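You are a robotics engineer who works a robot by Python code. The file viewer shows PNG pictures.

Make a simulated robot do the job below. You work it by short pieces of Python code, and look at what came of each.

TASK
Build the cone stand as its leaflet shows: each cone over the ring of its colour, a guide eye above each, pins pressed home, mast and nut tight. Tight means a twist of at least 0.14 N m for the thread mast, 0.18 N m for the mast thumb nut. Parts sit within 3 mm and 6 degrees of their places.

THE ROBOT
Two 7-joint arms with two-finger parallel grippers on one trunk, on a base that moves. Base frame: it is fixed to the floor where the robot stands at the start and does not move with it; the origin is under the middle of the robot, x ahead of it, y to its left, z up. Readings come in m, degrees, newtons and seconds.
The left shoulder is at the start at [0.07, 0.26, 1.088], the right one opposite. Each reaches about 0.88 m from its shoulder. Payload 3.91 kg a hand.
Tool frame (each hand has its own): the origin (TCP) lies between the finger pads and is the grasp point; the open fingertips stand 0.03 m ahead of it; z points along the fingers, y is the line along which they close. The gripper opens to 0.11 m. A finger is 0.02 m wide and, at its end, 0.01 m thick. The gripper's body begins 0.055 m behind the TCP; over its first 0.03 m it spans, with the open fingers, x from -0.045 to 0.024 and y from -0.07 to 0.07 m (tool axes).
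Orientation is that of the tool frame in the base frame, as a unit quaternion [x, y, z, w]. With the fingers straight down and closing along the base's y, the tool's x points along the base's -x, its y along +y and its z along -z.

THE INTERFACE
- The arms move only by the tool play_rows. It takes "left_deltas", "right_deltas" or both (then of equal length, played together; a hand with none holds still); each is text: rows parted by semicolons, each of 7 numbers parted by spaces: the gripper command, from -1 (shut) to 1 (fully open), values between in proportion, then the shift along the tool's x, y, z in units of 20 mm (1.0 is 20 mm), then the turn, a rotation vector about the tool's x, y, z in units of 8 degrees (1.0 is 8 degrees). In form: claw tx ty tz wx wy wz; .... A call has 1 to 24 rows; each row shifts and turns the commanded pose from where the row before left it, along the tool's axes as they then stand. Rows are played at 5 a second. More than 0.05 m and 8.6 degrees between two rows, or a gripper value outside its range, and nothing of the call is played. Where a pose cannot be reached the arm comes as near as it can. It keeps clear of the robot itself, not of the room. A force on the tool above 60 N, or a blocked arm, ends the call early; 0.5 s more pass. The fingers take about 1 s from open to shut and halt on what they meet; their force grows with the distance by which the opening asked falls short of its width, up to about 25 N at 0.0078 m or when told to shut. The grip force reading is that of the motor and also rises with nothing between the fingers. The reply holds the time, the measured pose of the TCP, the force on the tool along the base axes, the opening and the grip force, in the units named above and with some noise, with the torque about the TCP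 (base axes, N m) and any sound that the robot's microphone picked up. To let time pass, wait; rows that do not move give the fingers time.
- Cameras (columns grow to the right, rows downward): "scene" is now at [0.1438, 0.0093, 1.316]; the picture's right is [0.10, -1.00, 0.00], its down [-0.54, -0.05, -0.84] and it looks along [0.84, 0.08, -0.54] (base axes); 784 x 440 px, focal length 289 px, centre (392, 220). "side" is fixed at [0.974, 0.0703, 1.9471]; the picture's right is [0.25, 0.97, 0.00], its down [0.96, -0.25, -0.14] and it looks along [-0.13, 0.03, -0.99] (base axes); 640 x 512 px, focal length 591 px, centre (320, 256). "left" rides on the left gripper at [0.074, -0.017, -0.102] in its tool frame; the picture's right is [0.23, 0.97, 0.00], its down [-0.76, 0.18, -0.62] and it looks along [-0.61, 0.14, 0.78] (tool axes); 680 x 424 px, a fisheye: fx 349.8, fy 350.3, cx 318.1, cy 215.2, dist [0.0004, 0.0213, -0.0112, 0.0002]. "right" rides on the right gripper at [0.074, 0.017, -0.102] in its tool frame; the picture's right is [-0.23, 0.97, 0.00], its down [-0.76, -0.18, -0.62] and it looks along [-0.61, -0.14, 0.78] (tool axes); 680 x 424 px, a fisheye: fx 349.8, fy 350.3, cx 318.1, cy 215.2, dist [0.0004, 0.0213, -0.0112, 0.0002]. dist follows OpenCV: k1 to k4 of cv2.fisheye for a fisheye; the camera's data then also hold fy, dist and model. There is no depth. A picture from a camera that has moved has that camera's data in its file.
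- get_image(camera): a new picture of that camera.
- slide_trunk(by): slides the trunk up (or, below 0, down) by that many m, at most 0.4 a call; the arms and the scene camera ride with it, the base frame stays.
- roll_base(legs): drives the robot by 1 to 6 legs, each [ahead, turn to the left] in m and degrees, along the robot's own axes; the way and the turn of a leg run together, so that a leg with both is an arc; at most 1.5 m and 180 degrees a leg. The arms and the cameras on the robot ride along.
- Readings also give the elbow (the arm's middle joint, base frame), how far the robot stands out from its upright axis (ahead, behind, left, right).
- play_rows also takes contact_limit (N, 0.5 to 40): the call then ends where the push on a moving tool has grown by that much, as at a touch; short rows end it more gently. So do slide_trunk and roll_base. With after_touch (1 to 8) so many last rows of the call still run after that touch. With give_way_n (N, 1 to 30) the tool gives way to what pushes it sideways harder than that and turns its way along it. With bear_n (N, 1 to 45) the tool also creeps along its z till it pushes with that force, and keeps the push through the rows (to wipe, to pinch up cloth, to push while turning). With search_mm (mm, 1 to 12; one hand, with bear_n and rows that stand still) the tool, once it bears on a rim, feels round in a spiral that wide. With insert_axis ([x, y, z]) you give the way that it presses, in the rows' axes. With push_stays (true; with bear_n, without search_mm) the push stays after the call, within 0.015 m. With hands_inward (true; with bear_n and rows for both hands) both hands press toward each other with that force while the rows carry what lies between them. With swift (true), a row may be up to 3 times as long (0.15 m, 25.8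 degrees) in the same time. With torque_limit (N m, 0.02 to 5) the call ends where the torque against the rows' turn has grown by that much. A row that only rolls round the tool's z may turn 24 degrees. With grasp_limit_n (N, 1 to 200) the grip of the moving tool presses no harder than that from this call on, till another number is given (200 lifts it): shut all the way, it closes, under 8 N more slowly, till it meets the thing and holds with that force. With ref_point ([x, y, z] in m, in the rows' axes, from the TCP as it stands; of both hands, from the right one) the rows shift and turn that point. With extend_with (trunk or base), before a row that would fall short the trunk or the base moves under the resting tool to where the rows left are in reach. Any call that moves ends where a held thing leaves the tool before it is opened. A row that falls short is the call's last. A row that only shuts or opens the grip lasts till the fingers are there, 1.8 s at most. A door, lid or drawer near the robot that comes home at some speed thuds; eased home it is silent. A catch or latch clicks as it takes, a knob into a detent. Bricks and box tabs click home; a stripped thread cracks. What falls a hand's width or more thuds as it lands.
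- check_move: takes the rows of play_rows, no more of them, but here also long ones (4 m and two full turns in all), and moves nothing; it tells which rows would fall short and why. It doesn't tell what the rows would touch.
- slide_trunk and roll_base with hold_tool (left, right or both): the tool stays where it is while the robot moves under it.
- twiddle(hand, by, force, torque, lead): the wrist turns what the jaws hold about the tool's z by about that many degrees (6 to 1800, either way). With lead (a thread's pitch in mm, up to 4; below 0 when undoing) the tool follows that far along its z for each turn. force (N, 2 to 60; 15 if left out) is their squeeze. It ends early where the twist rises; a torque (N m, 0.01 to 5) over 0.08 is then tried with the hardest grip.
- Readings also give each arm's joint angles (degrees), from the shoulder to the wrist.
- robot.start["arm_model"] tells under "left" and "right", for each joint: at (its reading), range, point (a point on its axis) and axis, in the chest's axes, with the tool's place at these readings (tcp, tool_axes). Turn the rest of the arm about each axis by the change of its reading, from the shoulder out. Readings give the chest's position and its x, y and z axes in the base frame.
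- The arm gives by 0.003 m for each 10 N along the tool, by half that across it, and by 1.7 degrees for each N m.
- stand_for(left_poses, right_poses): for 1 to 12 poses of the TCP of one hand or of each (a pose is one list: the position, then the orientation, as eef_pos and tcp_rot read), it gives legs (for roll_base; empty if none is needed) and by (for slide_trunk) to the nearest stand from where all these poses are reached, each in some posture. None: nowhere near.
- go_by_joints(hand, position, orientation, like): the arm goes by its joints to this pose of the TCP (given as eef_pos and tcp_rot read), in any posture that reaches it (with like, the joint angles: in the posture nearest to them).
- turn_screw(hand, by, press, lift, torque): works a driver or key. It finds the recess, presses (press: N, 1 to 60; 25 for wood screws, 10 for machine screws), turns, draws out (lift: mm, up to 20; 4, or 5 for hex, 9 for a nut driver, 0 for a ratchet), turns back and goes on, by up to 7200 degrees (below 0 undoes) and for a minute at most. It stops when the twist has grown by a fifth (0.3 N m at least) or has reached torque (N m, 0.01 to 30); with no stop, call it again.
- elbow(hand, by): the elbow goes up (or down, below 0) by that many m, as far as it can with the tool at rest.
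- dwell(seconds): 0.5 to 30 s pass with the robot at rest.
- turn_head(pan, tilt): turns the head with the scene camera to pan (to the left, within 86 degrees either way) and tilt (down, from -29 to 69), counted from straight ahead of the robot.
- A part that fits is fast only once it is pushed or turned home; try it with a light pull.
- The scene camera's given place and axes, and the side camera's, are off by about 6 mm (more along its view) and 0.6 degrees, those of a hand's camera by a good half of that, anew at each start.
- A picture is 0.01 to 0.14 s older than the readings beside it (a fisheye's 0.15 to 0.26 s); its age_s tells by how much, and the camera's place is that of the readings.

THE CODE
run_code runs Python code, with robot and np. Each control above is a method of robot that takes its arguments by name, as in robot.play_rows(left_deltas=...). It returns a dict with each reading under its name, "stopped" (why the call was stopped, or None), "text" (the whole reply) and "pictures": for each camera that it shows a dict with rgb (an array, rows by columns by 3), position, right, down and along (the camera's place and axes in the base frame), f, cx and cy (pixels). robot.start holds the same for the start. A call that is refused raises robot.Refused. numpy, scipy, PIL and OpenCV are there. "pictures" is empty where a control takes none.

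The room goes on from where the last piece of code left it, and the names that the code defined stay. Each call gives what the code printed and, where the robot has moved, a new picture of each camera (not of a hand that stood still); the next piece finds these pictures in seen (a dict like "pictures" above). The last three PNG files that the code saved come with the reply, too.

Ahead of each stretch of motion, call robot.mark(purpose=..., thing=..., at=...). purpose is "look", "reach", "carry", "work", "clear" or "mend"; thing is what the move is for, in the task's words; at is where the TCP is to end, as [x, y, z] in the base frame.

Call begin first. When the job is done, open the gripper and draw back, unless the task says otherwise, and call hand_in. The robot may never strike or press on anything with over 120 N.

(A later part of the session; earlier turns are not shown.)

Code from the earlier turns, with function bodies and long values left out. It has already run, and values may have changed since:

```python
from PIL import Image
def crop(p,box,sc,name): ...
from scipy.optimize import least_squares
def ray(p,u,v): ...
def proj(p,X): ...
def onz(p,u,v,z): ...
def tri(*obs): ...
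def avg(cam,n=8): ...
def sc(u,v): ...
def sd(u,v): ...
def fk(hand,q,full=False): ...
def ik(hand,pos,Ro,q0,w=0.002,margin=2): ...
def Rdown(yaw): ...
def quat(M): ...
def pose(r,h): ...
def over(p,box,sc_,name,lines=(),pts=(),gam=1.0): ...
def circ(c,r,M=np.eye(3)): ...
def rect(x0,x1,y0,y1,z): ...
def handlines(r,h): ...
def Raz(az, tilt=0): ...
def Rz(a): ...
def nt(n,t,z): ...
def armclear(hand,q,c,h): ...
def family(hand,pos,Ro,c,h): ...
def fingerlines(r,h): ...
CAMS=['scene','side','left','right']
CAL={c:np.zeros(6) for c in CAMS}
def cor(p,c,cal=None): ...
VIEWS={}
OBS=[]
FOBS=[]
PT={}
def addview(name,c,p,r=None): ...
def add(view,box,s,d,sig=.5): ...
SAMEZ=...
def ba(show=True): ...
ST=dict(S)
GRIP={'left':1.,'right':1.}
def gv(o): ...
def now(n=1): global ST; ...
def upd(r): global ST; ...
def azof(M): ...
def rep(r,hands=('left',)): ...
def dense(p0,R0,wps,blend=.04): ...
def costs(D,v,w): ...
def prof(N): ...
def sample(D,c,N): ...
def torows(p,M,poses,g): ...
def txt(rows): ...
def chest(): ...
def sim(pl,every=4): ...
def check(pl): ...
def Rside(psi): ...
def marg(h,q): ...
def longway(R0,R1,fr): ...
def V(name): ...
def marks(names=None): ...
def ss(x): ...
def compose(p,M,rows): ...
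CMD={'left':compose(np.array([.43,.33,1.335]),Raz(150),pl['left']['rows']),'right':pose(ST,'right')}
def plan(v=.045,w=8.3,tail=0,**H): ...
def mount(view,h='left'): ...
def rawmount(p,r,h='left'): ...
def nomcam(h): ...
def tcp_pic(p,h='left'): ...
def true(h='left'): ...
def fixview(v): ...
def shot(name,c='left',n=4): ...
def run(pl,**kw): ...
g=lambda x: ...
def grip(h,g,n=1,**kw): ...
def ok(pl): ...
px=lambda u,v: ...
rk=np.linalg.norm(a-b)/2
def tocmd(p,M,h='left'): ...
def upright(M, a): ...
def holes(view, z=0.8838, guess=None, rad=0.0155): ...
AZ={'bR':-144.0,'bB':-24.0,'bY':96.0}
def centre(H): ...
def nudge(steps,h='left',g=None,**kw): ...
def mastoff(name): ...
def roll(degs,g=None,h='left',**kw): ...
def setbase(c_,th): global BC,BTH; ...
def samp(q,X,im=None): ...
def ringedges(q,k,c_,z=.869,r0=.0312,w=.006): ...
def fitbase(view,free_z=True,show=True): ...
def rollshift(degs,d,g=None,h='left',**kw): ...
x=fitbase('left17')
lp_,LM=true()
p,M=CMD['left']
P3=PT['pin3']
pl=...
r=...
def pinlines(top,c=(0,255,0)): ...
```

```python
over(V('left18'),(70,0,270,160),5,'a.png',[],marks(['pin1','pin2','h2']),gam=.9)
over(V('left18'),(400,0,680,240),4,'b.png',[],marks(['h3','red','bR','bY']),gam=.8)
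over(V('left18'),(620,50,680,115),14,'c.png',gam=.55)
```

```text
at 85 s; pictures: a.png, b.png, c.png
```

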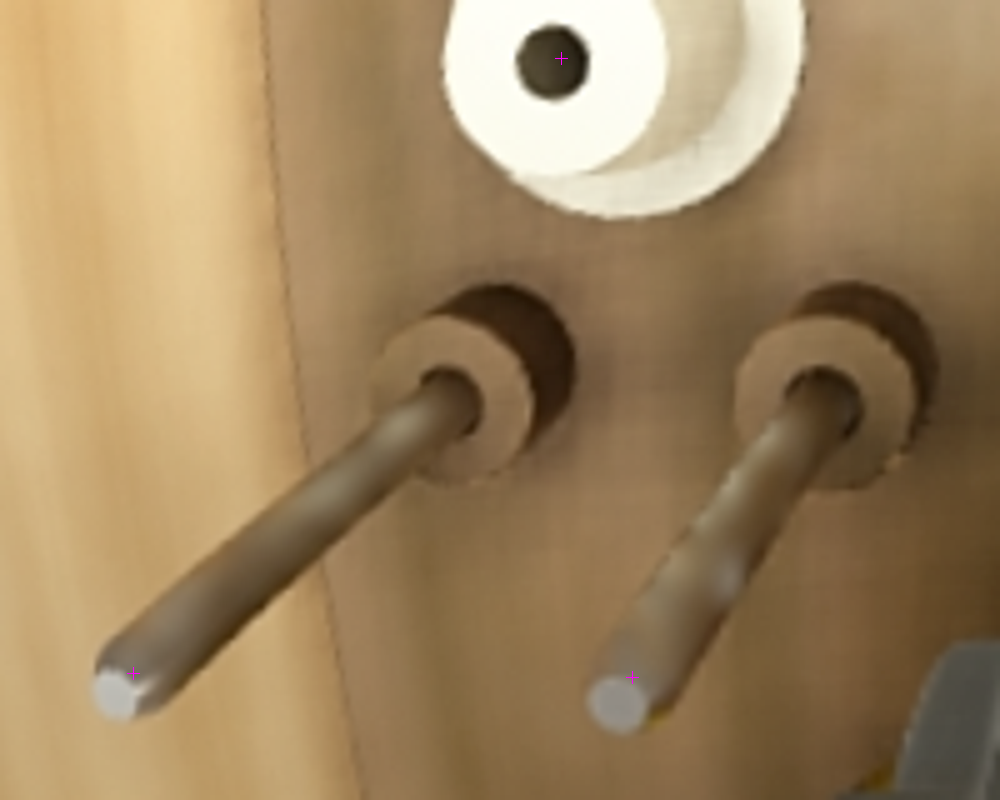

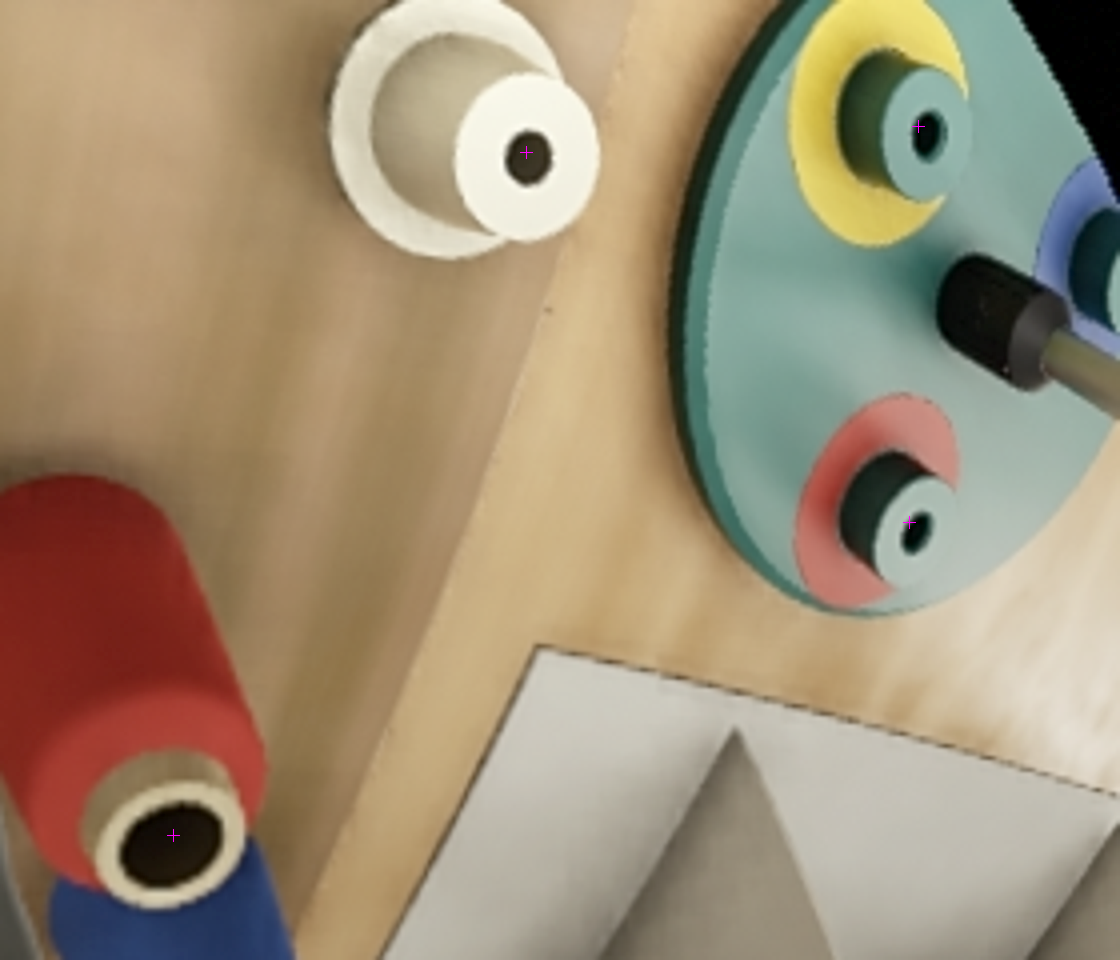

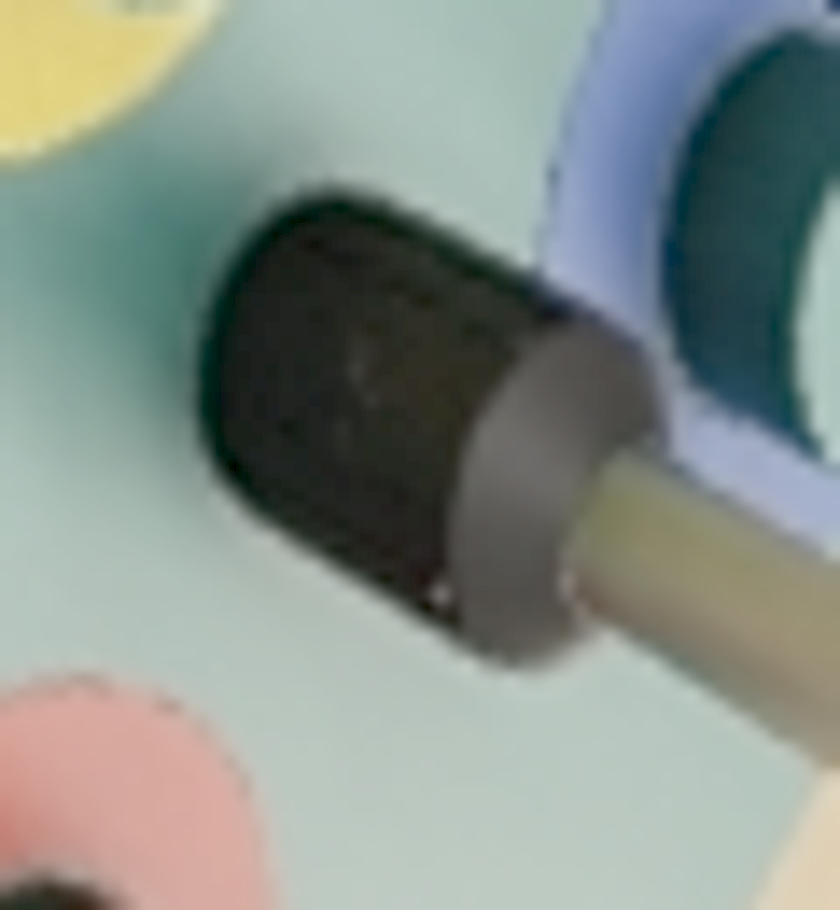

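```python
add('left18',(220,40),5,dict(pin3=(474,541)),.4)
add('left18',(70,0),5,dict(pin1=(117,694),pin2=(617,704),h2=(553,62)),.4)
add('left18',(400,0),4,dict(h3=(529,157),red=(171,845),bY0=(927,133),bR0=(916,532)),.4)
add('left15',(180,0),4,dict(bB0=(257,225),bR0=(774,105),bY0=(608,555),h3=(1050,789),eye2=(1046,903)),.4)
add('left17',(180,0),4,dict(bB0=(283,137),bR0=(826,184)),.4)
# the far pictures saw the pins' shoulders rather than their chamfered tops
OBS[:]=[(o[:4]+(1.2,) if o[1].startswith('pin') and o[0] in('scene0','right0') else o) for o in OBS]
import inspect
def ba(show=True):
    names=sorted({o[1] for o in OBS});names=[n for n in names if sum(o[1]==n for o in OBS)>1]
    for n in names:
        if n not in PT: PT[n]=tri(*[(V(o[0]),o[2],o[3]) for o in OBS if o[1]==n])[0]
    ix={n:i for i,n in enumerate(names)};vs=[v for v in VIEWS if any(o[0]==v and o[1] in ix for o in OBS)]
    x0=np.r_[np.concatenate([CAL[c] for c in CAMS]),0,0,np.zeros(6*len(vs)),np.concatenate([PT[n]*1000 for n in names])]
    G={v:[o for o in OBS if o[0]==v and o[1] in ix] for v in vs};k0=26+6*len(vs)
    def f(x,lab=False):
        X=x[k0:].reshape(-1,3)/1000;res=[];L=[]
        for j,v in enumerate(vs):
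            c,p,r=VIEWS[v];i=CAMS.index(c);q0=cor(p,c,x[6*i:6*i+6]);q=cor(q0,c,x[26+6*j:32+6*j])
            e=proj(q,X[[ix[o[1]] for o in G[v]]])-np.array([o[2:4] for o in G[v]]);res.append((e/np.array([o[4] for o in G[v]])[:,None]).ravel())
            if lab: L+=[(v,o[1],ee) for o,ee in zip(G[v],e)]
            for o in FOBS:
                if o[0]==v:
                    tp,M=pose(r,o[1]);e=proj(q0,tp+M@np.array([o[2]*(.01+x[24]/1000),o[3]*r[o[1]+'_opening']/2,.03+x[25]/1000]))-o[4:6];res.append(e/o[6]);L.append((v,'fing',e))
            res.append(x[26+6*j:32+6*j]/(np.array([.8]*3+[.12]*3)*(.05 if c=='side' else 1)))
        for i,c in enumerate(CAMS): res.append(x[6*i:6*i+6]/(np.array([4,4,7,.4,.4,.4])*(1 if i<2 else .6)))
        res.append(x[24:26]/[.7,.4])
        for g in SAMEZ:
            z=X[[ix[n] for n in g if n in ix],2]*1000;res.append((z-z.mean())/.15)
        return L if lab else np.concatenate(res)
    s=least_squares(f,x0,loss='soft_l1',f_scale=2,max_nfev=15)
    for i,c in enumerate(CAMS): CAL[c]=s.x[6*i:6*i+6]
    sd_=np.sqrt(np.diag(np.linalg.inv(s.jac.T@s.jac)))
    for n in names: PT[n]=s.x[k0+3*ix[n]:k0+3*ix[n]+3]/1000
    global DV;DV={v:s.x[26+6*j:32+6*j] for j,v in enumerate(vs)}
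    print({c:CAL[c].round(2) for c in CAMS},s.x[24:26]);print('big',[(v,n,e.round(1)) for v,n,e in f(s.x,True) if np.hypot(*e)>1.3])
    for n in names:
        if show is True or (show and n in show): print(n,PT[n],sd_[k0+3*ix[n]:k0+3*ix[n]+3].round(1))
    return s
_=ba();print({v:DV[v].round(2) for v in DV})
def VV(v): return cor(V(v),None,DV[v]) if v in DV else V(v)
q=VV('left18');bc=np.mean([PT[k+'0'] for k in AZ],0);print(bc)
zd=bc[2]-.016
over(q,(570,10,680,160),7,'a.png',[(circ(np.r_[bc[:2],zd],rk),(255,0,0))]+[(circ(np.r_[PT[k+'0'][:2],zd],.0314),(255,255,255)) for k in AZ],gam=.7)
```

```text
{'scene': array([-0.51,  2.05, -4.54, -0.1 ,  0.24, -0.61]), 'side': array([ 1.8 , -0.85, -1.81, -0.07, -0.03, -0.09]), 'left': array([ 2.57,  2.32, -1.94, -0.07, -0.2 ,  0.07]), 'right': array([ 2.19, -2.32,  5.95, -0.25,  0.19,  0.46])} [-0.5449 -0.0249]
big [('side0', 'mastj', array([-1.4,  1.2])), ('right0', 'fing', array([-0.3, -2.2])), ('right0', 'fing', array([-1.4, -0.1])), ('right0', 'fing', array([0.3, 2.3]))]
bB0 [ 1.0047 -0.0238  0.8865] [0.6 0.6 0.9]
bR0 [ 0.9015 -0.035   0.8865] [0.5 0.5 0.9]
bY0 [0.9437 0.0597 0.8865] [0.5 0.5 0.9]
blue [0.6777 0.0154 0.9607] [0.8 0.6 0.8]
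eye1 [0.7711 0.2732 0.873 ] [0.7 0.7 1. ]
eye2 [0.83   0.1867 0.873 ] [0.7 0.6 1. ]
eye3 [0.8743 0.2804 0.873 ] [0.9 0.8 1. ]
h1 [0.7493 0.3925 0.8999] [0.8 0.8 0.8]
h2 [0.6816 0.3116 0.8999] [0.6 0.6 0.8]
h3 [0.8425 0.1258 0.8999] [0.6 0.5 0.8]
hub [0.8254 0.2468 0.8791] [1.  0.8 1.5]
mastend [0.4862 0.1678 0.8853] [1.1 1.1 1. ]
mastj [0.5069 0.1402 0.8854] [0.7 0.7 1. ]
masttip [ 0.6153 -0.0002  0.8853] [0.7 0.7 1. ]
nut [0.4771 0.208  0.8827] [0.6 0.7 1.2]
pin1 [0.6242 0.2983 0.9853] [0.6 0.6 0.8]
pin2 [0.6606 0.2512 0.9853] [0.5 0.5 0.7]
pin3 [0.6972 0.2037 0.9853] [0.5 0.5 0.8]
red [0.7123 0.1032 0.9607] [0.5 0.5 0.8]
stud0 [ 0.9495 -0.0006  0.8831] [1.1 0.9 1.9]
tc1 [0.7655 0.4571 0.8627] [1. 1. 1.]
tc2 [0.9787 0.1818 0.8627] [1.1 1.  1. ]
tc3 [ 0.6329 -0.0852  0.8627] [0.8 0.7 1. ]
tc4 [0.4199 0.1902 0.8627] [0.8 0.9 1. ]
yel [0.6045 0.1769 0.9607] [0.5 0.5 0.8]
{'scene0': array([-0.02, -0.22,  0.04, -0.01,  0.02,  0.01]), 'side0': array([ 0., -0., -0., -0., -0., -0.]), 'left0': array([-0.29,  0.02, -0.57,  0.04, -0.05,  0.03]), 'right0': array([ 0.14,  0.17, -0.31, -0.04,  0.08, -0.03]), 'right1': array([ 0.59, -0.28, -0.53, -0.01, -0.  ,  0.03]), 'left1': array([ 0.04, -0.06, -0.25,  0.01,  0.03, -0.03]), 'left4': array([-0.01, -0.45, -0.05, -0.03,  0.05, -0.08]), 'scene4': array([-0.05,  0.21, -0.07, -0.  , -0.01, -0.04]), 'left5': array([ 0.01,  0.3 ,  0.44, -0.07, -0.08,  0.02]), 'scene6': array([ 0.04,  0.08, -0.02,  0.  ,  0.01, -0.02]), 'left9': array([ 0.51,  0.05, -0.27,  0.02,  0.14,  0.07]), 'left10': array([-0.43,  0.36, -0.71, -0.02, -0.06, -0.02]), 'left15': array([-0.03, -1.07,  0.01,  0.12,  0.02, -0.04]), 'left17': array([ 0.12, -0.12, -0.16,  0.02,  0.  ,  0.03]), 'left18': array([ 0.58, -0.91,  1.11,  0.02, -0.06, -0.07])}
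[0.95   0.0003 0.8865]
at 85 s; pictures: a.png
```

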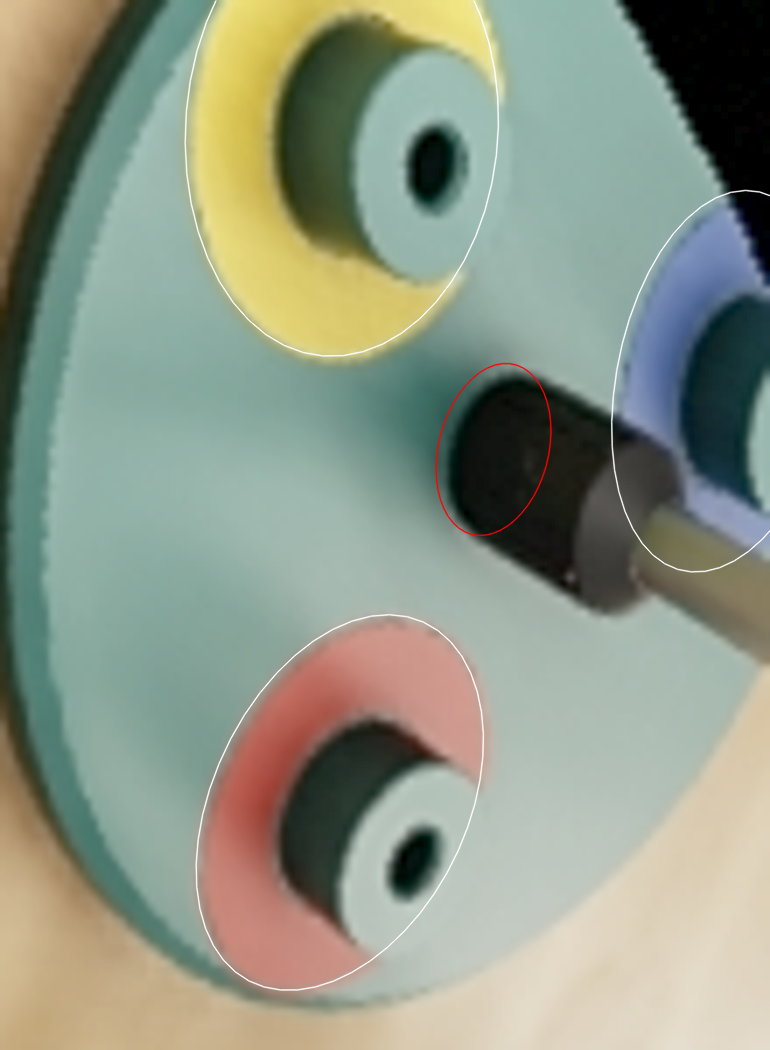

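```python
def tcp_est(v):
    q=VV(v);t=mount(v);Cw=np.c_[q['right'],q['down'],q['along']];Ct=np.c_[t['right'],t['down'],t['along']];M=Cw@Ct.T
    return q['position']-M@t['position'],M
ZB=.8865;setbase(bc[:2],0.)
for k in AZ: PT[k][2]=ZB
e,EM=tcp_est('left18');print(e,CMD['left'][0]);off=e-CMD['left'][0]
P3=PT['pin3'];G=P3-[0,0,.020]
r=run(plan(v=.022,left=dict(wps=[(G-off*[1,1,.5],Raz(30))])))
shot('left19');t=mount('left19');lp_,LM=true()
over(V('left19'),(240,80,400,270),5,'a.png',[(circ(lp_+LM@[0,0,-.02],.003,LM),(0,255,0)),(circ(lp_+LM@[0,0,.083],.0135,LM),(0,255,0))],gam=.8)
```

```text
[0.6993 0.2063 1.0301] [0.6982 0.2038 1.0314]
stopped: None t 86.4
left [0.6961 0.2017 0.9666] az 29.9 z [ 0.0005 -0.0019 -1.    ] F [-0.4, 0.1, -0.1] T [0.03, 0.0, 0.03] open 0.0302 0.0 
  q [109.0, 81.1, -127.8, 119.7, -71.9, -6.7, -23.4] elbow [0.5098, 0.3234, 1.3078]
  > left joints allow a turn about the tool's z of: [150.0, -190.0]
  true [0.6978 0.2029 0.9649] [ 0.0022 -0.0039 -1.    ] true-cmd mm [ 1.7  1.7 -1.1] deg [-0.22 -0.13 -0.04]
at 86 s; pictures: scene, left, side, a.png
```

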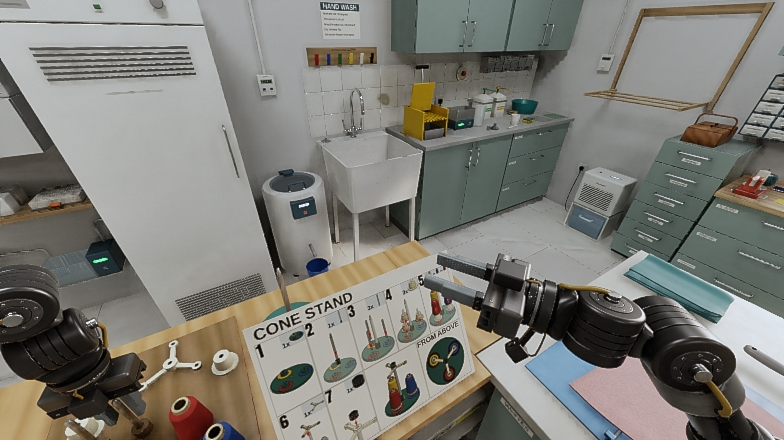

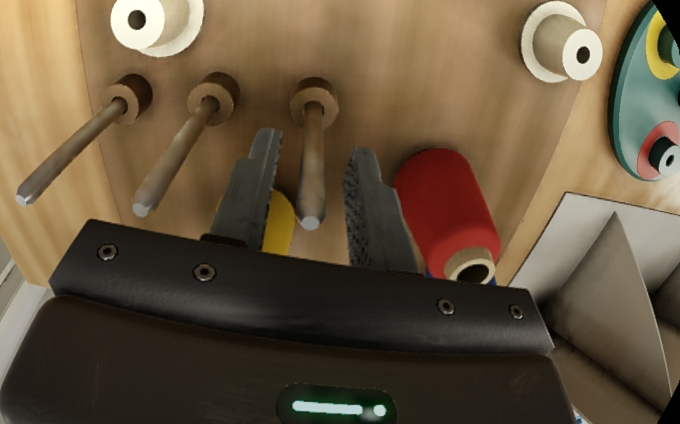

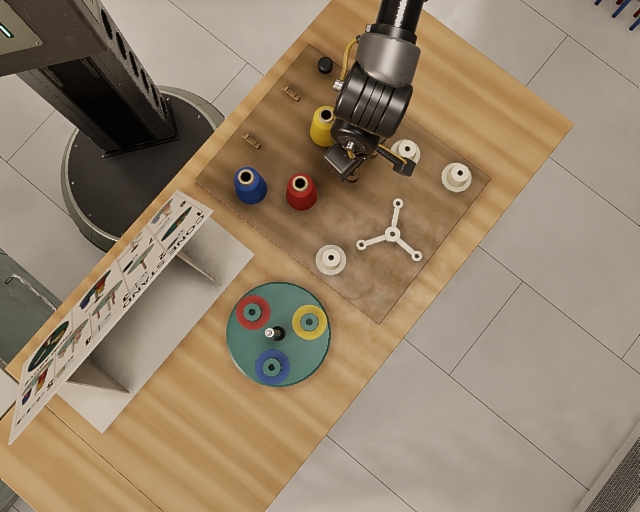

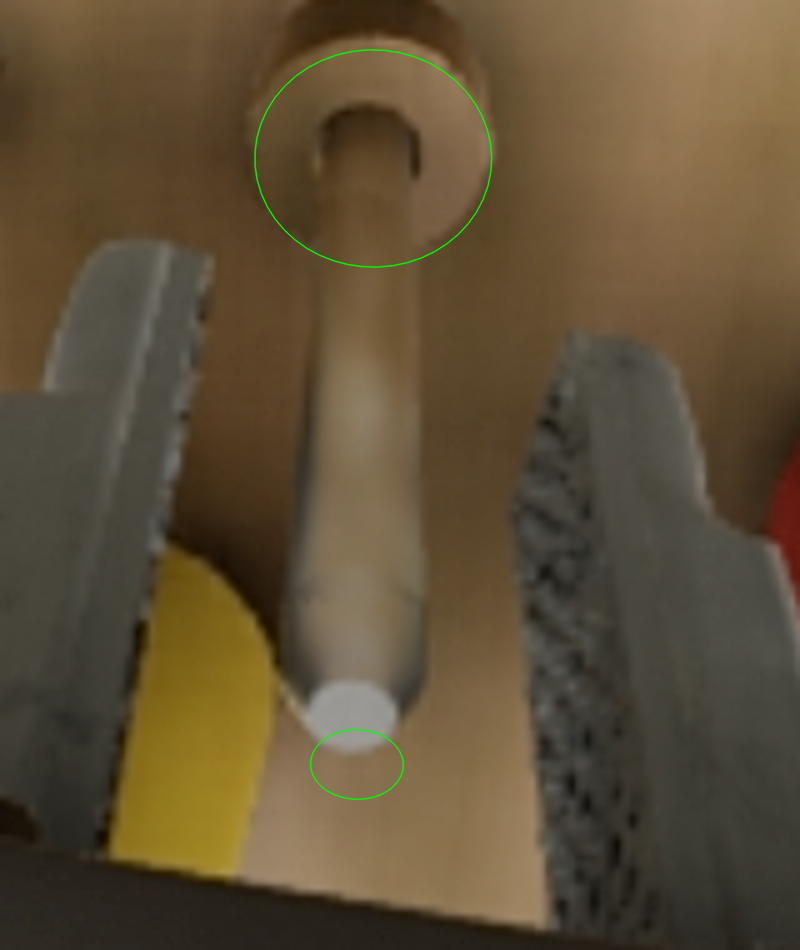

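```python
def blob(q,X,r_in,r_out,dark=True,n=5):
    # centroid of a dark (or bright) disc lying level round X
    im=q['rgb'].astype(np.float32).sum(2) if dark else q['rgb'][...,2].astype(np.float32);c_=np.array(X,float)
    for it in range(n):
        st=r_out/30;g=np.mgrid[-r_out:r_out+st/2:st,-r_out:r_out+st/2:st].reshape(2,-1).T;rr=np.hypot(*g.T);g=g[rr<r_out];rr=rr[rr<r_out]
        Xs=c_+np.c_[g,0*rr];val=samp(q,Xs[None],im)[0]
        if not dark: val=-val
        lo=np.percentile(val,8);hi=np.percentile(val,75);w=np.clip((hi-val)/(hi-lo)*2.5-.75,0,1);c_=(Xs*w[:,None]).sum(0)/w.sum()
    return c_
def resect(view,d,sig=.5):
    q=V(view);X=np.array([PT[k] for k in d]);U=np.array(list(d.values()))
    f=lambda x:np.r_[((proj(cor(q,None,x),X)-U)/sig).ravel(),x/np.array([1.]*3+[.13]*3)]
    s=least_squares(f,np.zeros(6),loss='soft_l1',f_scale=2);DV[view]=s.x;print(view,s.x.round(2),'res',(s.fun[:-6]*sig).round(1));return tcp_est(view)
def auto(view,names):
    q=V(view);d={}
    for k in names:
        X=blob(q,PT[k],.005,.011) if k[0] in 'hb' and k not in('blue',) else blob(q,PT[k],.008,.0115)
        d[k]=proj(q,X)
    return d
d=auto('left19',['h2','h3']);print(d);d.update(pin3=(310.4,223.2),pin2=(141.3,211.3),pin1=(21,199.5))
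e,EM=resect('left19',d);pinT=EM.T@(PT['pin3']-e);pinA=EM.T@np.array([0,0,-1.]);print(pinT,pinA)
r=grip('left',-1)
if .008<ST['left_opening']<.012:
    pinT[1]=0;pinA[1]=0;pinB=pinT+pinA*.1226
    p,M=CMD['left'];Mb=upright(Raz(6),pinA);G=PT['bB']+[0,0,.012]-Mb@pinB
    robot.mark(purpose='carry',thing='pin',at=(G-[0,0,.03]).tolist())
    pl=plan(left=dict(wps=[(p+[0,0,.075],M,.04),([.955,.085,1.045],None,.05),([1.008,.02,1.045],Mb,.02),([G[0],G[1],1.043],Mb,.012),(G,Mb)]));sim(pl)
    if ok(pl): r=run(pl)
    shot('left20');x=fitbase('left20');lp_,LM=true()
    over(V('left20'),(250,50,390,240),5.5,'a.png',[(circ(lp_+LM@pinT,.003,LM),(0,255,0)),(circ(lp_+LM@pinB,.005,LM),(0,255,0))],gam=.8)
```

```text
{'h2': array([136.9097,  16.6036]), 'h3': array([583.3073,  55.1666])}
left19 [-0.86  2.97 -2.56 -0.19  0.07 -0.21] res [-0.2  2.1  0.4  0.1  0.6 -0.2 -1.1 -1.4  0.1  0.7]
[ 0.001  -0.0004 -0.0163] [ 0.0036 -0.004   1.    ]
stopped: None t 87.2
left [0.6958 0.2017 0.9666] az 29.9 z [-0.0014 -0.0024 -1.    ] F [-0.9, -0.2, 0.6] T [0.05, 0.1, -0.04] open 0.0091 24.9 
  q [109.0, 81.1, -127.9, 119.7, -71.9, -6.7, -23.4] elbow [0.5098, 0.3234, 1.3078]
  > left_mean force: [0.05, 0.11, 0.11]
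  > right_mean force: [-0.2, 0.04, -0.18]
  > left joints allow a turn about the tool's z of: [150.0, -190.0]
left 14 rows
  0 [0.696 0.201 0.98 ] [ 110.   82. -125.  121.  -75.   -6.  -22.] 0.0 0.0
  4 [0.8   0.154 1.043] [ 113.   64. -121.  110.  -77.    6.  -23.] 0.0 0.0
  8 [0.955 0.078 1.045] [ 106.   37. -122.   76.  -71.   18.  -40.] 0.0 0.0
  12 [ 1.004 -0.024  1.013] [ 100.   20. -122.   62.  -68.   21.  -41.] 0.0 0.0
  13 [ 1.004 -0.024  1.005] [  99.   20. -123.   62.  -67.   21.  -40.] 0.0 0.0
stopped: None t 90.7
left [ 1.0044 -0.0234  1.0038] az 6.1 z [-0.0002  0.004  -1.    ] F [-0.5, -0.3, -0.1] T [0.0, 0.01, 0.04] open 0.0091 24.5 
  q [98.0, 20.7, -120.2, 61.2, -69.2, 19.4, -41.6] elbow [0.7893, 0.0591, 1.3363]
  > left joints allow a turn about the tool's z of: [140.0, -220.0]
  true [ 1.0056 -0.0214  1.0037] [-0.      0.0035 -1.    ] true-cmd mm [ 1.9  2.8 -1.1] deg [ 0.22 -0.2   0.15]
left20 centre [0.9488 0.0014] th 0.22 z 0.8713 r 0.0314 {'bR': 0, 'bB': 58, 'bY': 50} rms 0.19
at 91 s; pictures: scene, right, left, side, a.png
```

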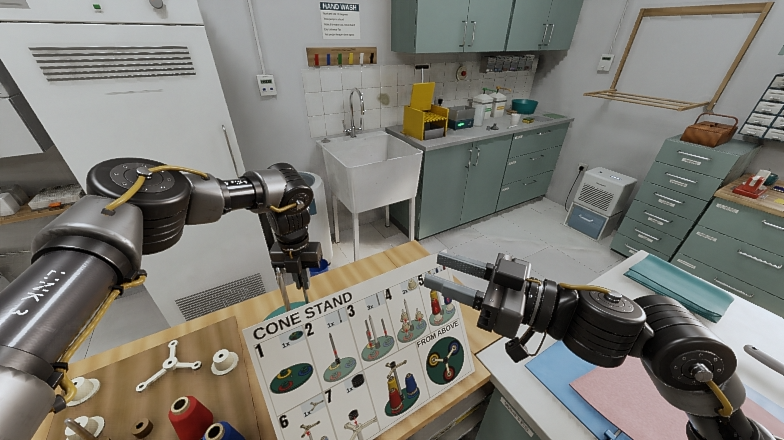

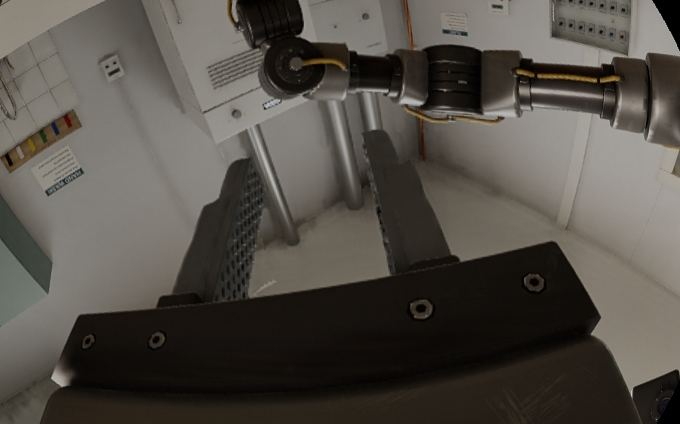

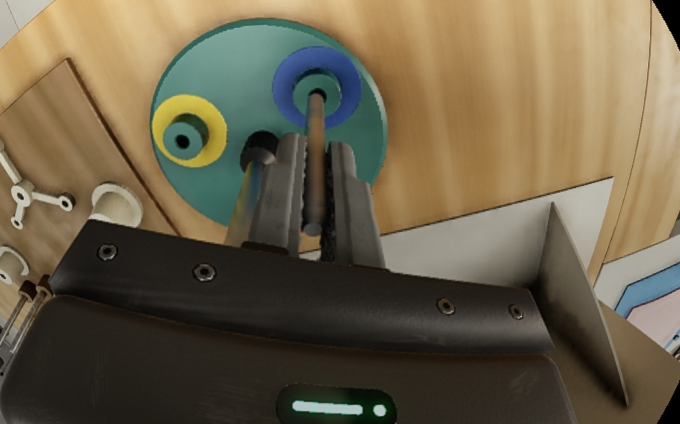

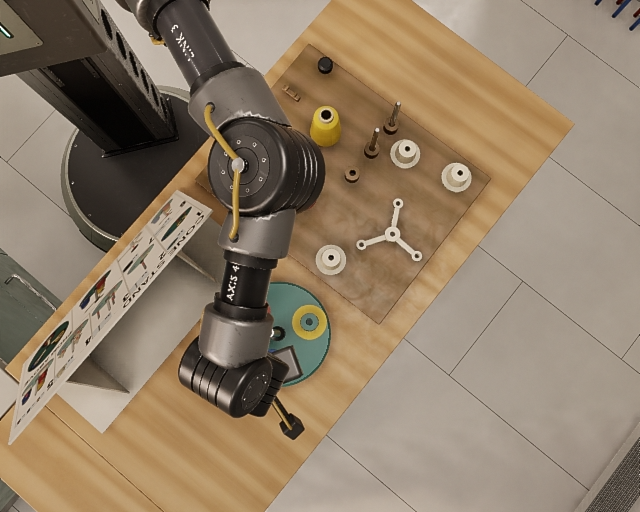

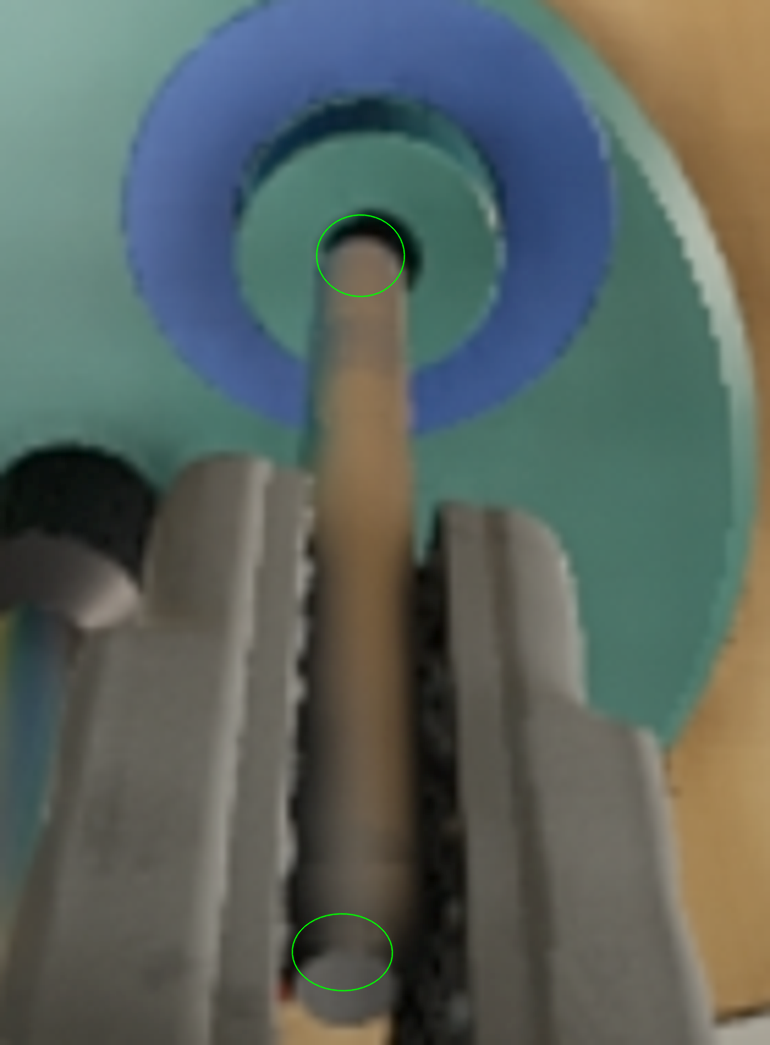

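```python
def bossat(x,k): a=np.radians(AZ[k]+x[2]);return np.r_[x[:2]+.06*np.array([np.cos(a),np.sin(a)]),x[3]+.015]
def endfrom(view,u,v,z,r_):
    t=mount(view);e=onz(t,u,v,z);d=t['position']-e;d[2]=0;d/=np.linalg.norm(d);return e-d*r_
t=mount('left20');pinT=onz(t,250+347/5.5,50+987/5.5,-.0195);pinB=endfrom('left20',250+366/5.5,50+234/5.5,.1031,.0032);print(pinT,pinB)
B=bossat(x,'bB');w=lp_+LM@pinB;print(B,w,(B-w)*1000)
over(V('left20'),(280,55,355,130),10,'a.png',[(circ(B,.016),(255,0,255)),(circ(B,.006),(255,0,255)),(circ(w,.003,LM),(0,255,0)),(circ(w+[0,0,.0035],.0045,LM),(0,255,0))],gam=.8)
```

```text
[ 0.0012  0.0003 -0.0195] [0.0022 0.0004 0.1031]
[ 1.0037 -0.0228  0.8863] [ 1.0078 -0.0213  0.9006] [ -4.1104  -1.5523 -14.3138]
at 91 s; pictures: a.png
```

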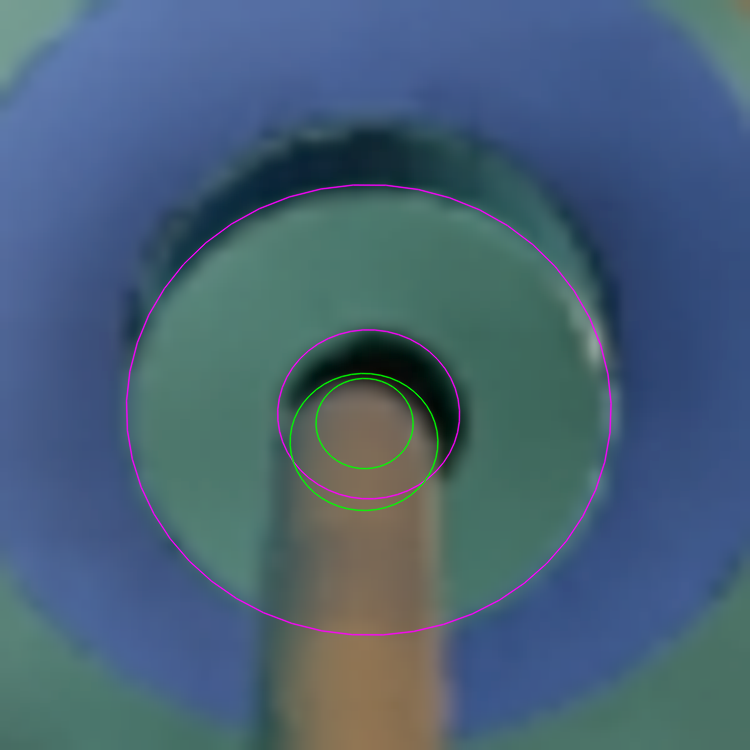

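```python
def pinoff(name,k,save=True):
    shot(name);x=fitbase(name);lp_,LM=true();B=bossat(x,k)+[0,0,.0005];w=lp_+LM@pinB;print('off mm',((B-w)*1000).round(1))
    if save:
        u=proj(V(name),B).round().astype(int)
        a=over(V(name),(u[0]-38,u[1]-38,u[0]+38,u[1]+38),8,None,[(circ(B,.016),(255,0,255)),(circ(w,.003,LM),(0,255,0)),(circ(w+[0,0,.0035],.0045,LM),(0,255,0))],gam=.8)
        b=over(V(name),(275,192,351,268),8,None,[(circ(lp_+LM@pinT,.003,LM),(0,255,0))],gam=.6);Image.fromarray(np.hstack([a,b])).save('a.png')
    return B-w
r=nudge([[-.002,-.0007,-.004],[-.0013,-.0005,-.004],[-.0003,-.0001,-.002],[0,0,-.0007]],contact_limit=4)
d=pinoff('left21','bB')
```

```text
stopped: None t 91.6
left [ 1.001  -0.0249  0.995 ] az 6.1 z [-0.0003  0.006  -1.    ] F [-0.6, -0.6, 0.9] T [0.0, -0.03, -0.01] open 0.0091 25.2 
  q [97.3, 21.2, -119.8, 62.6, -68.7, 18.2, -40.7] elbow [0.7852, 0.0643, 1.3312]
  > left joints allow a turn about the tool's z of: [140.0, -220.0]
  true [ 1.0007 -0.0229  0.9942] [-0.0011  0.0032 -1.    ] true-cmd mm [0.6 2.6 0.1] deg [ 0.2  -0.14  0.16]
left21 centre [0.9488 0.0006] th 0.20 z 0.8697 r 0.0314 {'bR': 0, 'bB': 59, 'bY': 50} rms 0.14
off mm [ 0.9 -0.8 -5.9]
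at 92 s; pictures: scene, left, side, a.png
```

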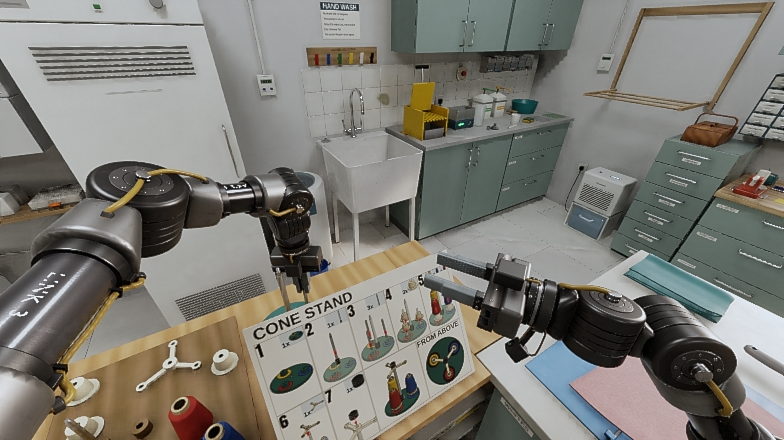

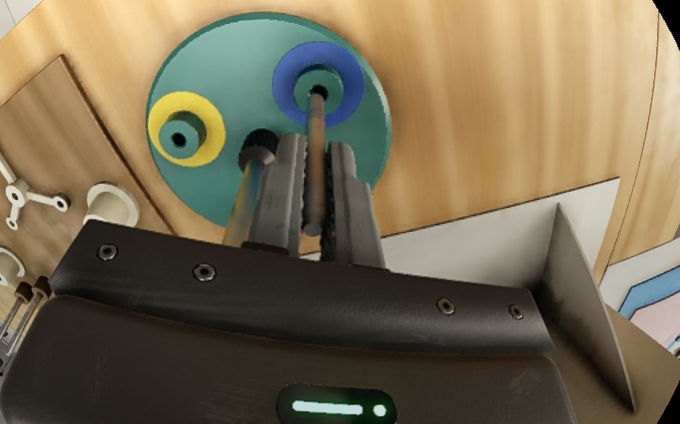

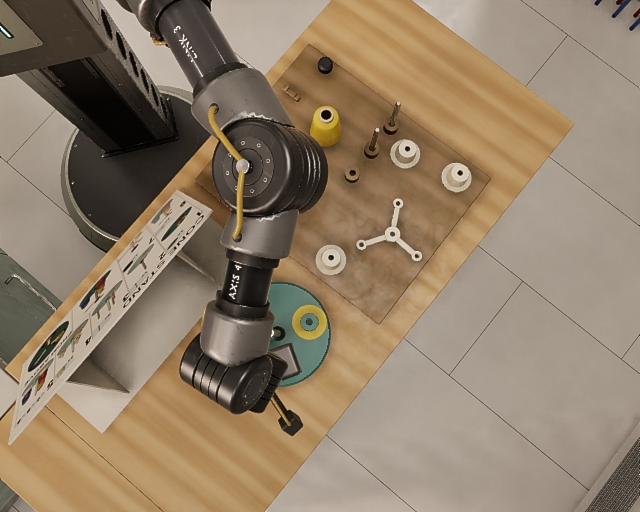

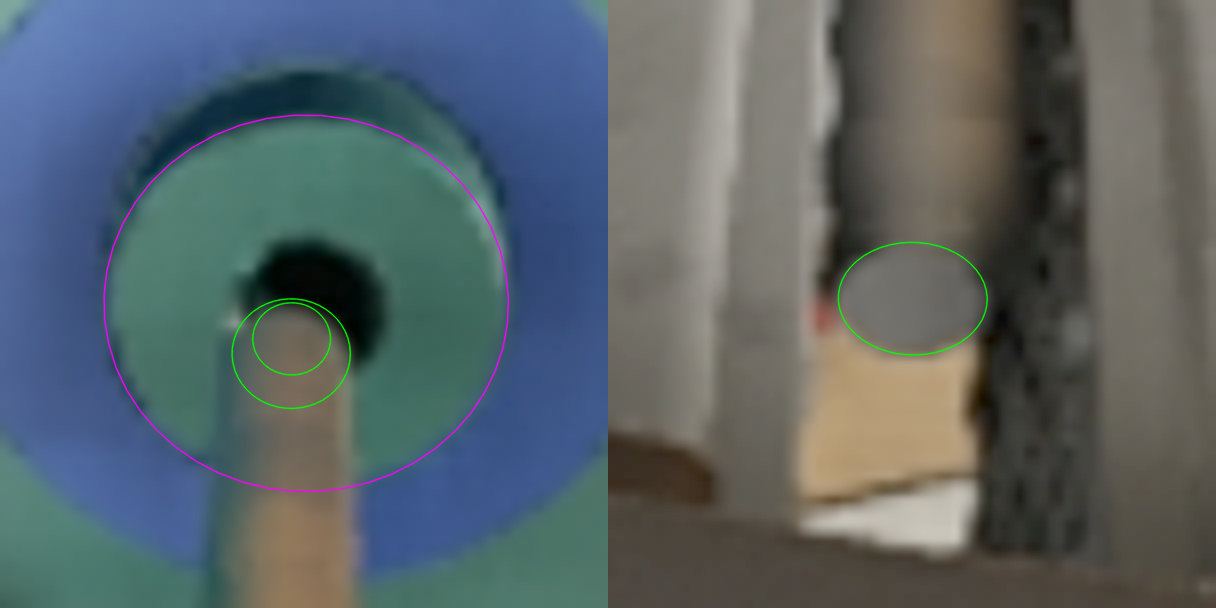

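```python
r=nudge([[.0005,-.0008,-.002]]+[[0,0,-.003]]*9,contact_limit=6)
d=pinoff('left22','bB')
```

```text
stopped: stopped in row 10 (left hand): the force on the tool changed by as much as was asked; the commanded pose now lies on the row's line, as far along as the tool got t 94.1
left [ 1.0015 -0.0252  0.9711] az 6.1 z [ 0.0019  0.0021 -1.    ] F [4.8, -0.4, -1.9] T [-0.05, -0.13, -0.01] open 0.0091 24.9 
  q [94.9, 20.7, -120.0, 61.1, -66.8, 17.1, -41.0] elbow [0.7889, 0.0644, 1.3147]
  > left joints allow a turn about the tool's z of: [140.0, -220.0]
  > heard: snap
  > stopped in row 10 (left hand): the force on the tool changed by as much as was asked; the commanded pose now lies on the row's line, as far along as the tool got
  true [ 1.0025 -0.024   0.9721] [ 0.002   0.0016 -1.    ] true-cmd mm [1.9 2.3 7. ] deg [ 0.11 -0.32  0.04]
left22 centre [0.9489 0.0005] th 0.04 z 0.8716 r 0.0314 {'bR': 0, 'bB': 49, 'bY': 49} rms 0.18
off mm [-1.1  0.2 18.1]
at 94 s; pictures: scene, right, left, side, a.png
```

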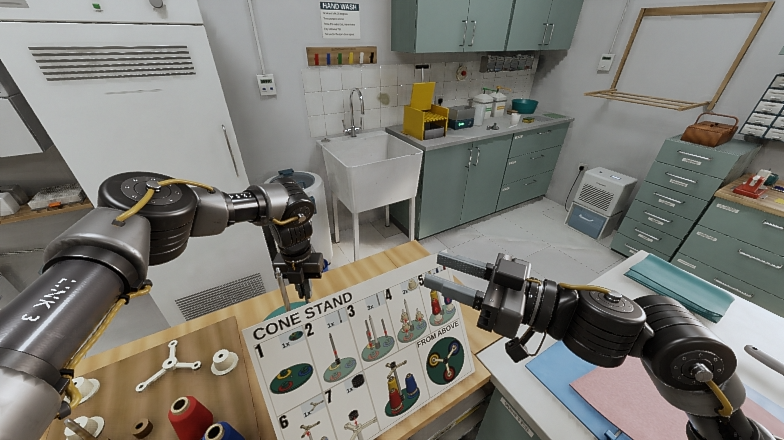

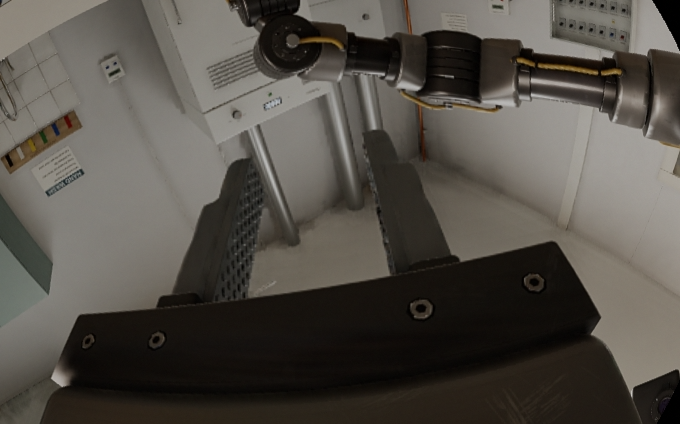

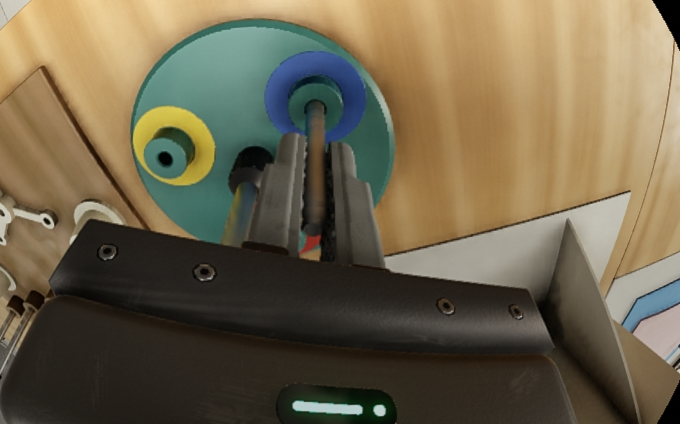

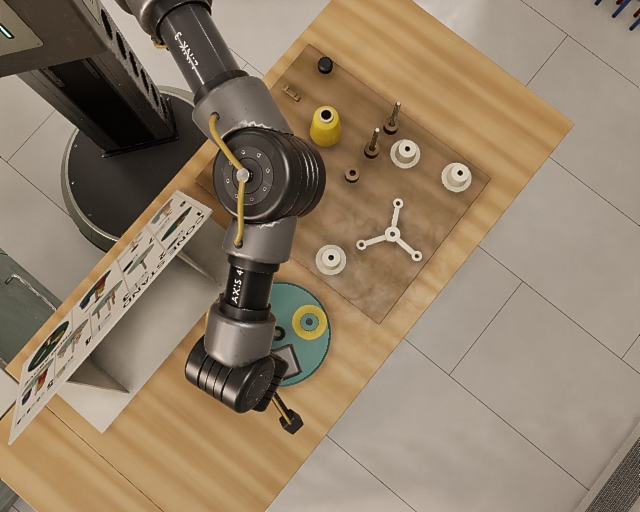

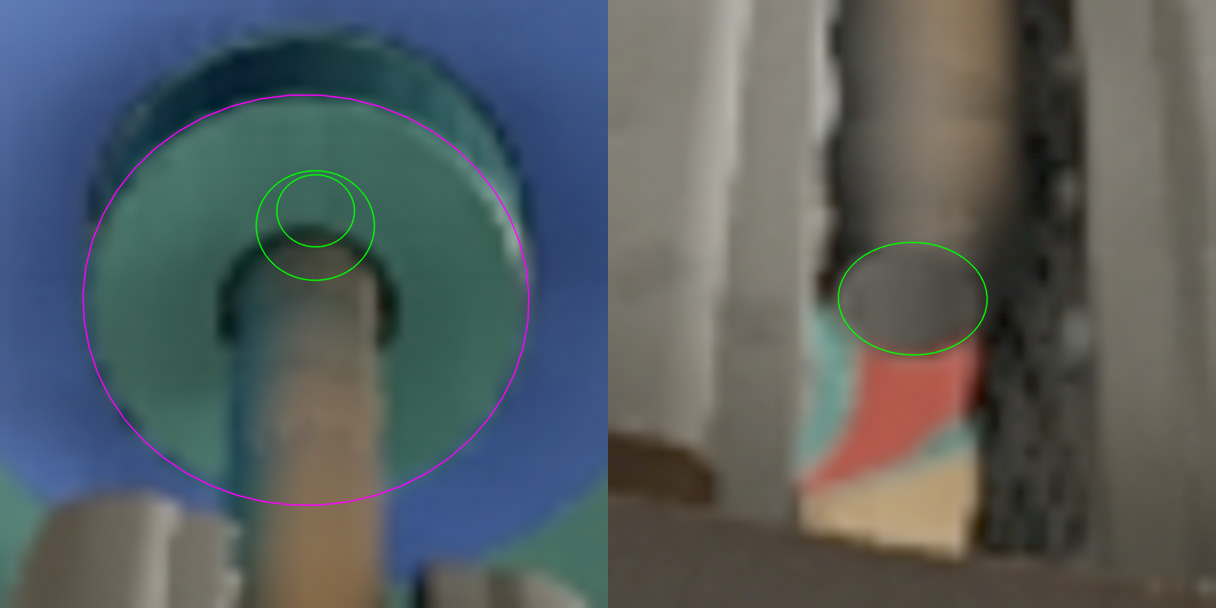

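```python
robot.mark(purpose='work',thing='pin',at=list(ST['left_eef_pos']))
z0=ST['left_eef_pos'][2]
r=nudge([[.0006,0,-.002],[0,0,-.002],[0,0,-.0015],[0,0,0],[0,0,0]],contact_limit=25);print(r.get('left_mean force'))
```

```text
stopped: None t 95.3
left [ 1.0015 -0.0253  0.9711] az 6.2 z [ 0.0019  0.0021 -1.    ] F [1.9, 1.4, 8.8] T [0.0, -0.03, 0.0] open 0.0091 24.6 
  q [94.7, 20.5, -120.0, 60.5, -66.9, 17.3, -41.2] elbow [0.7899, 0.0617, 1.3121]
  > left_mean force: [2.33, 1.35, 8.94]
  > right_mean force: [0.04, 0.58, 0.17]
  > left joints allow a turn about the tool's z of: [140.0, -220.0]
  true [ 1.0024 -0.0241  0.9721] [ 0.0021  0.0025 -1.    ] true-cmd mm [-0.7 -0.1  5.5] deg [ 0.05 -0.    0.05]
[2.33, 1.35, 8.94]
at 95 s; pictures: scene, right, side
```

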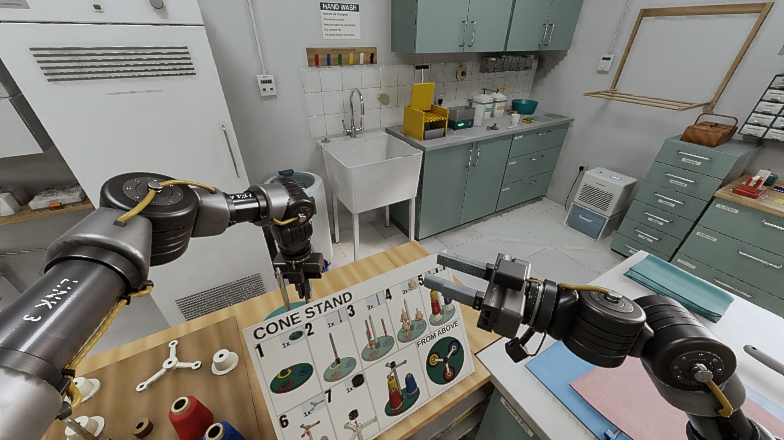

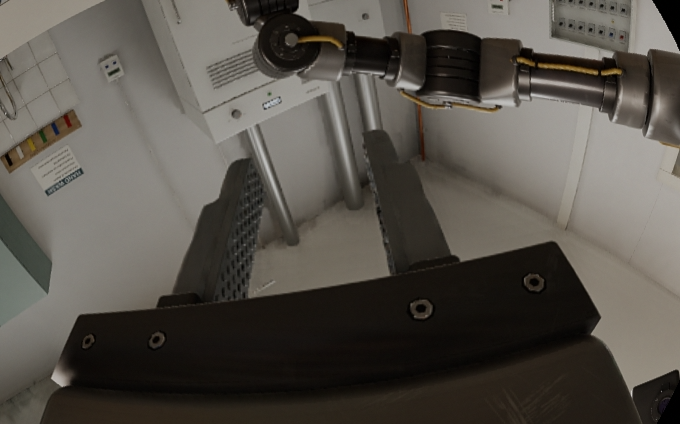

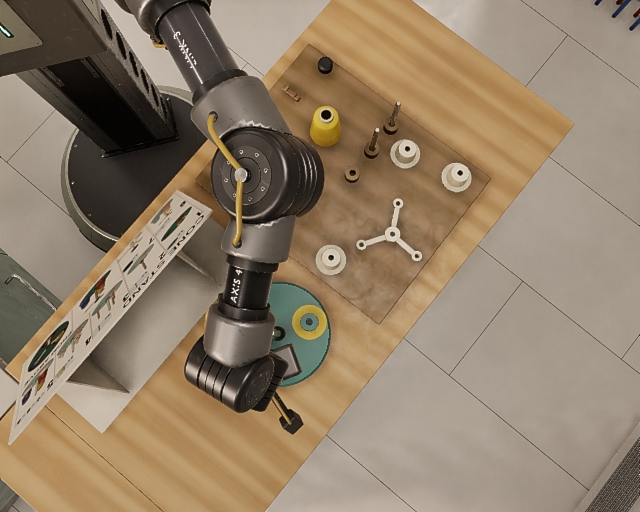

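```python
r=nudge([[0,0,-.0025],[0,0,-.002],[0,0,0],[0,0,.004],[0,0,.004],[0,0,.002],[0,0,.001],[0,0,0],[0,0,0],[0,0,0]])
d=pinoff('left23','bB')
```

```text
stopped: None t 97.4
left [ 1.0016 -0.0254  0.9711] az 6.2 z [-0.0001  0.002  -1.    ] F [1.7, 2.4, -0.5] T [0.0, -0.1, 0.01] open 0.0091 25.0 
  q [94.8, 20.6, -119.9, 60.9, -67.0, 17.1, -41.1] elbow [0.7886, 0.0607, 1.3142]
  > left_mean force: [2.11, 1.97, -1.2]
  > right_mean force: [0.05, -0.12, 0.07]
  > left joints allow a turn about the tool's z of: [140.0, -220.0]
  true [ 1.0026 -0.024   0.9721] [ 0.0009  0.0029 -1.    ] true-cmd mm [-0.5 -0.  -1. ] deg [0.07 0.07 0.05]
left23 centre [0.949  0.0006] th 0.06 z 0.8716 r 0.0313 {'bR': 0, 'bB': 49, 'bY': 49} rms 0.18
off mm [-1.1  0.2 18.1]
at 97 s; pictures: scene, right, side, a.png
```

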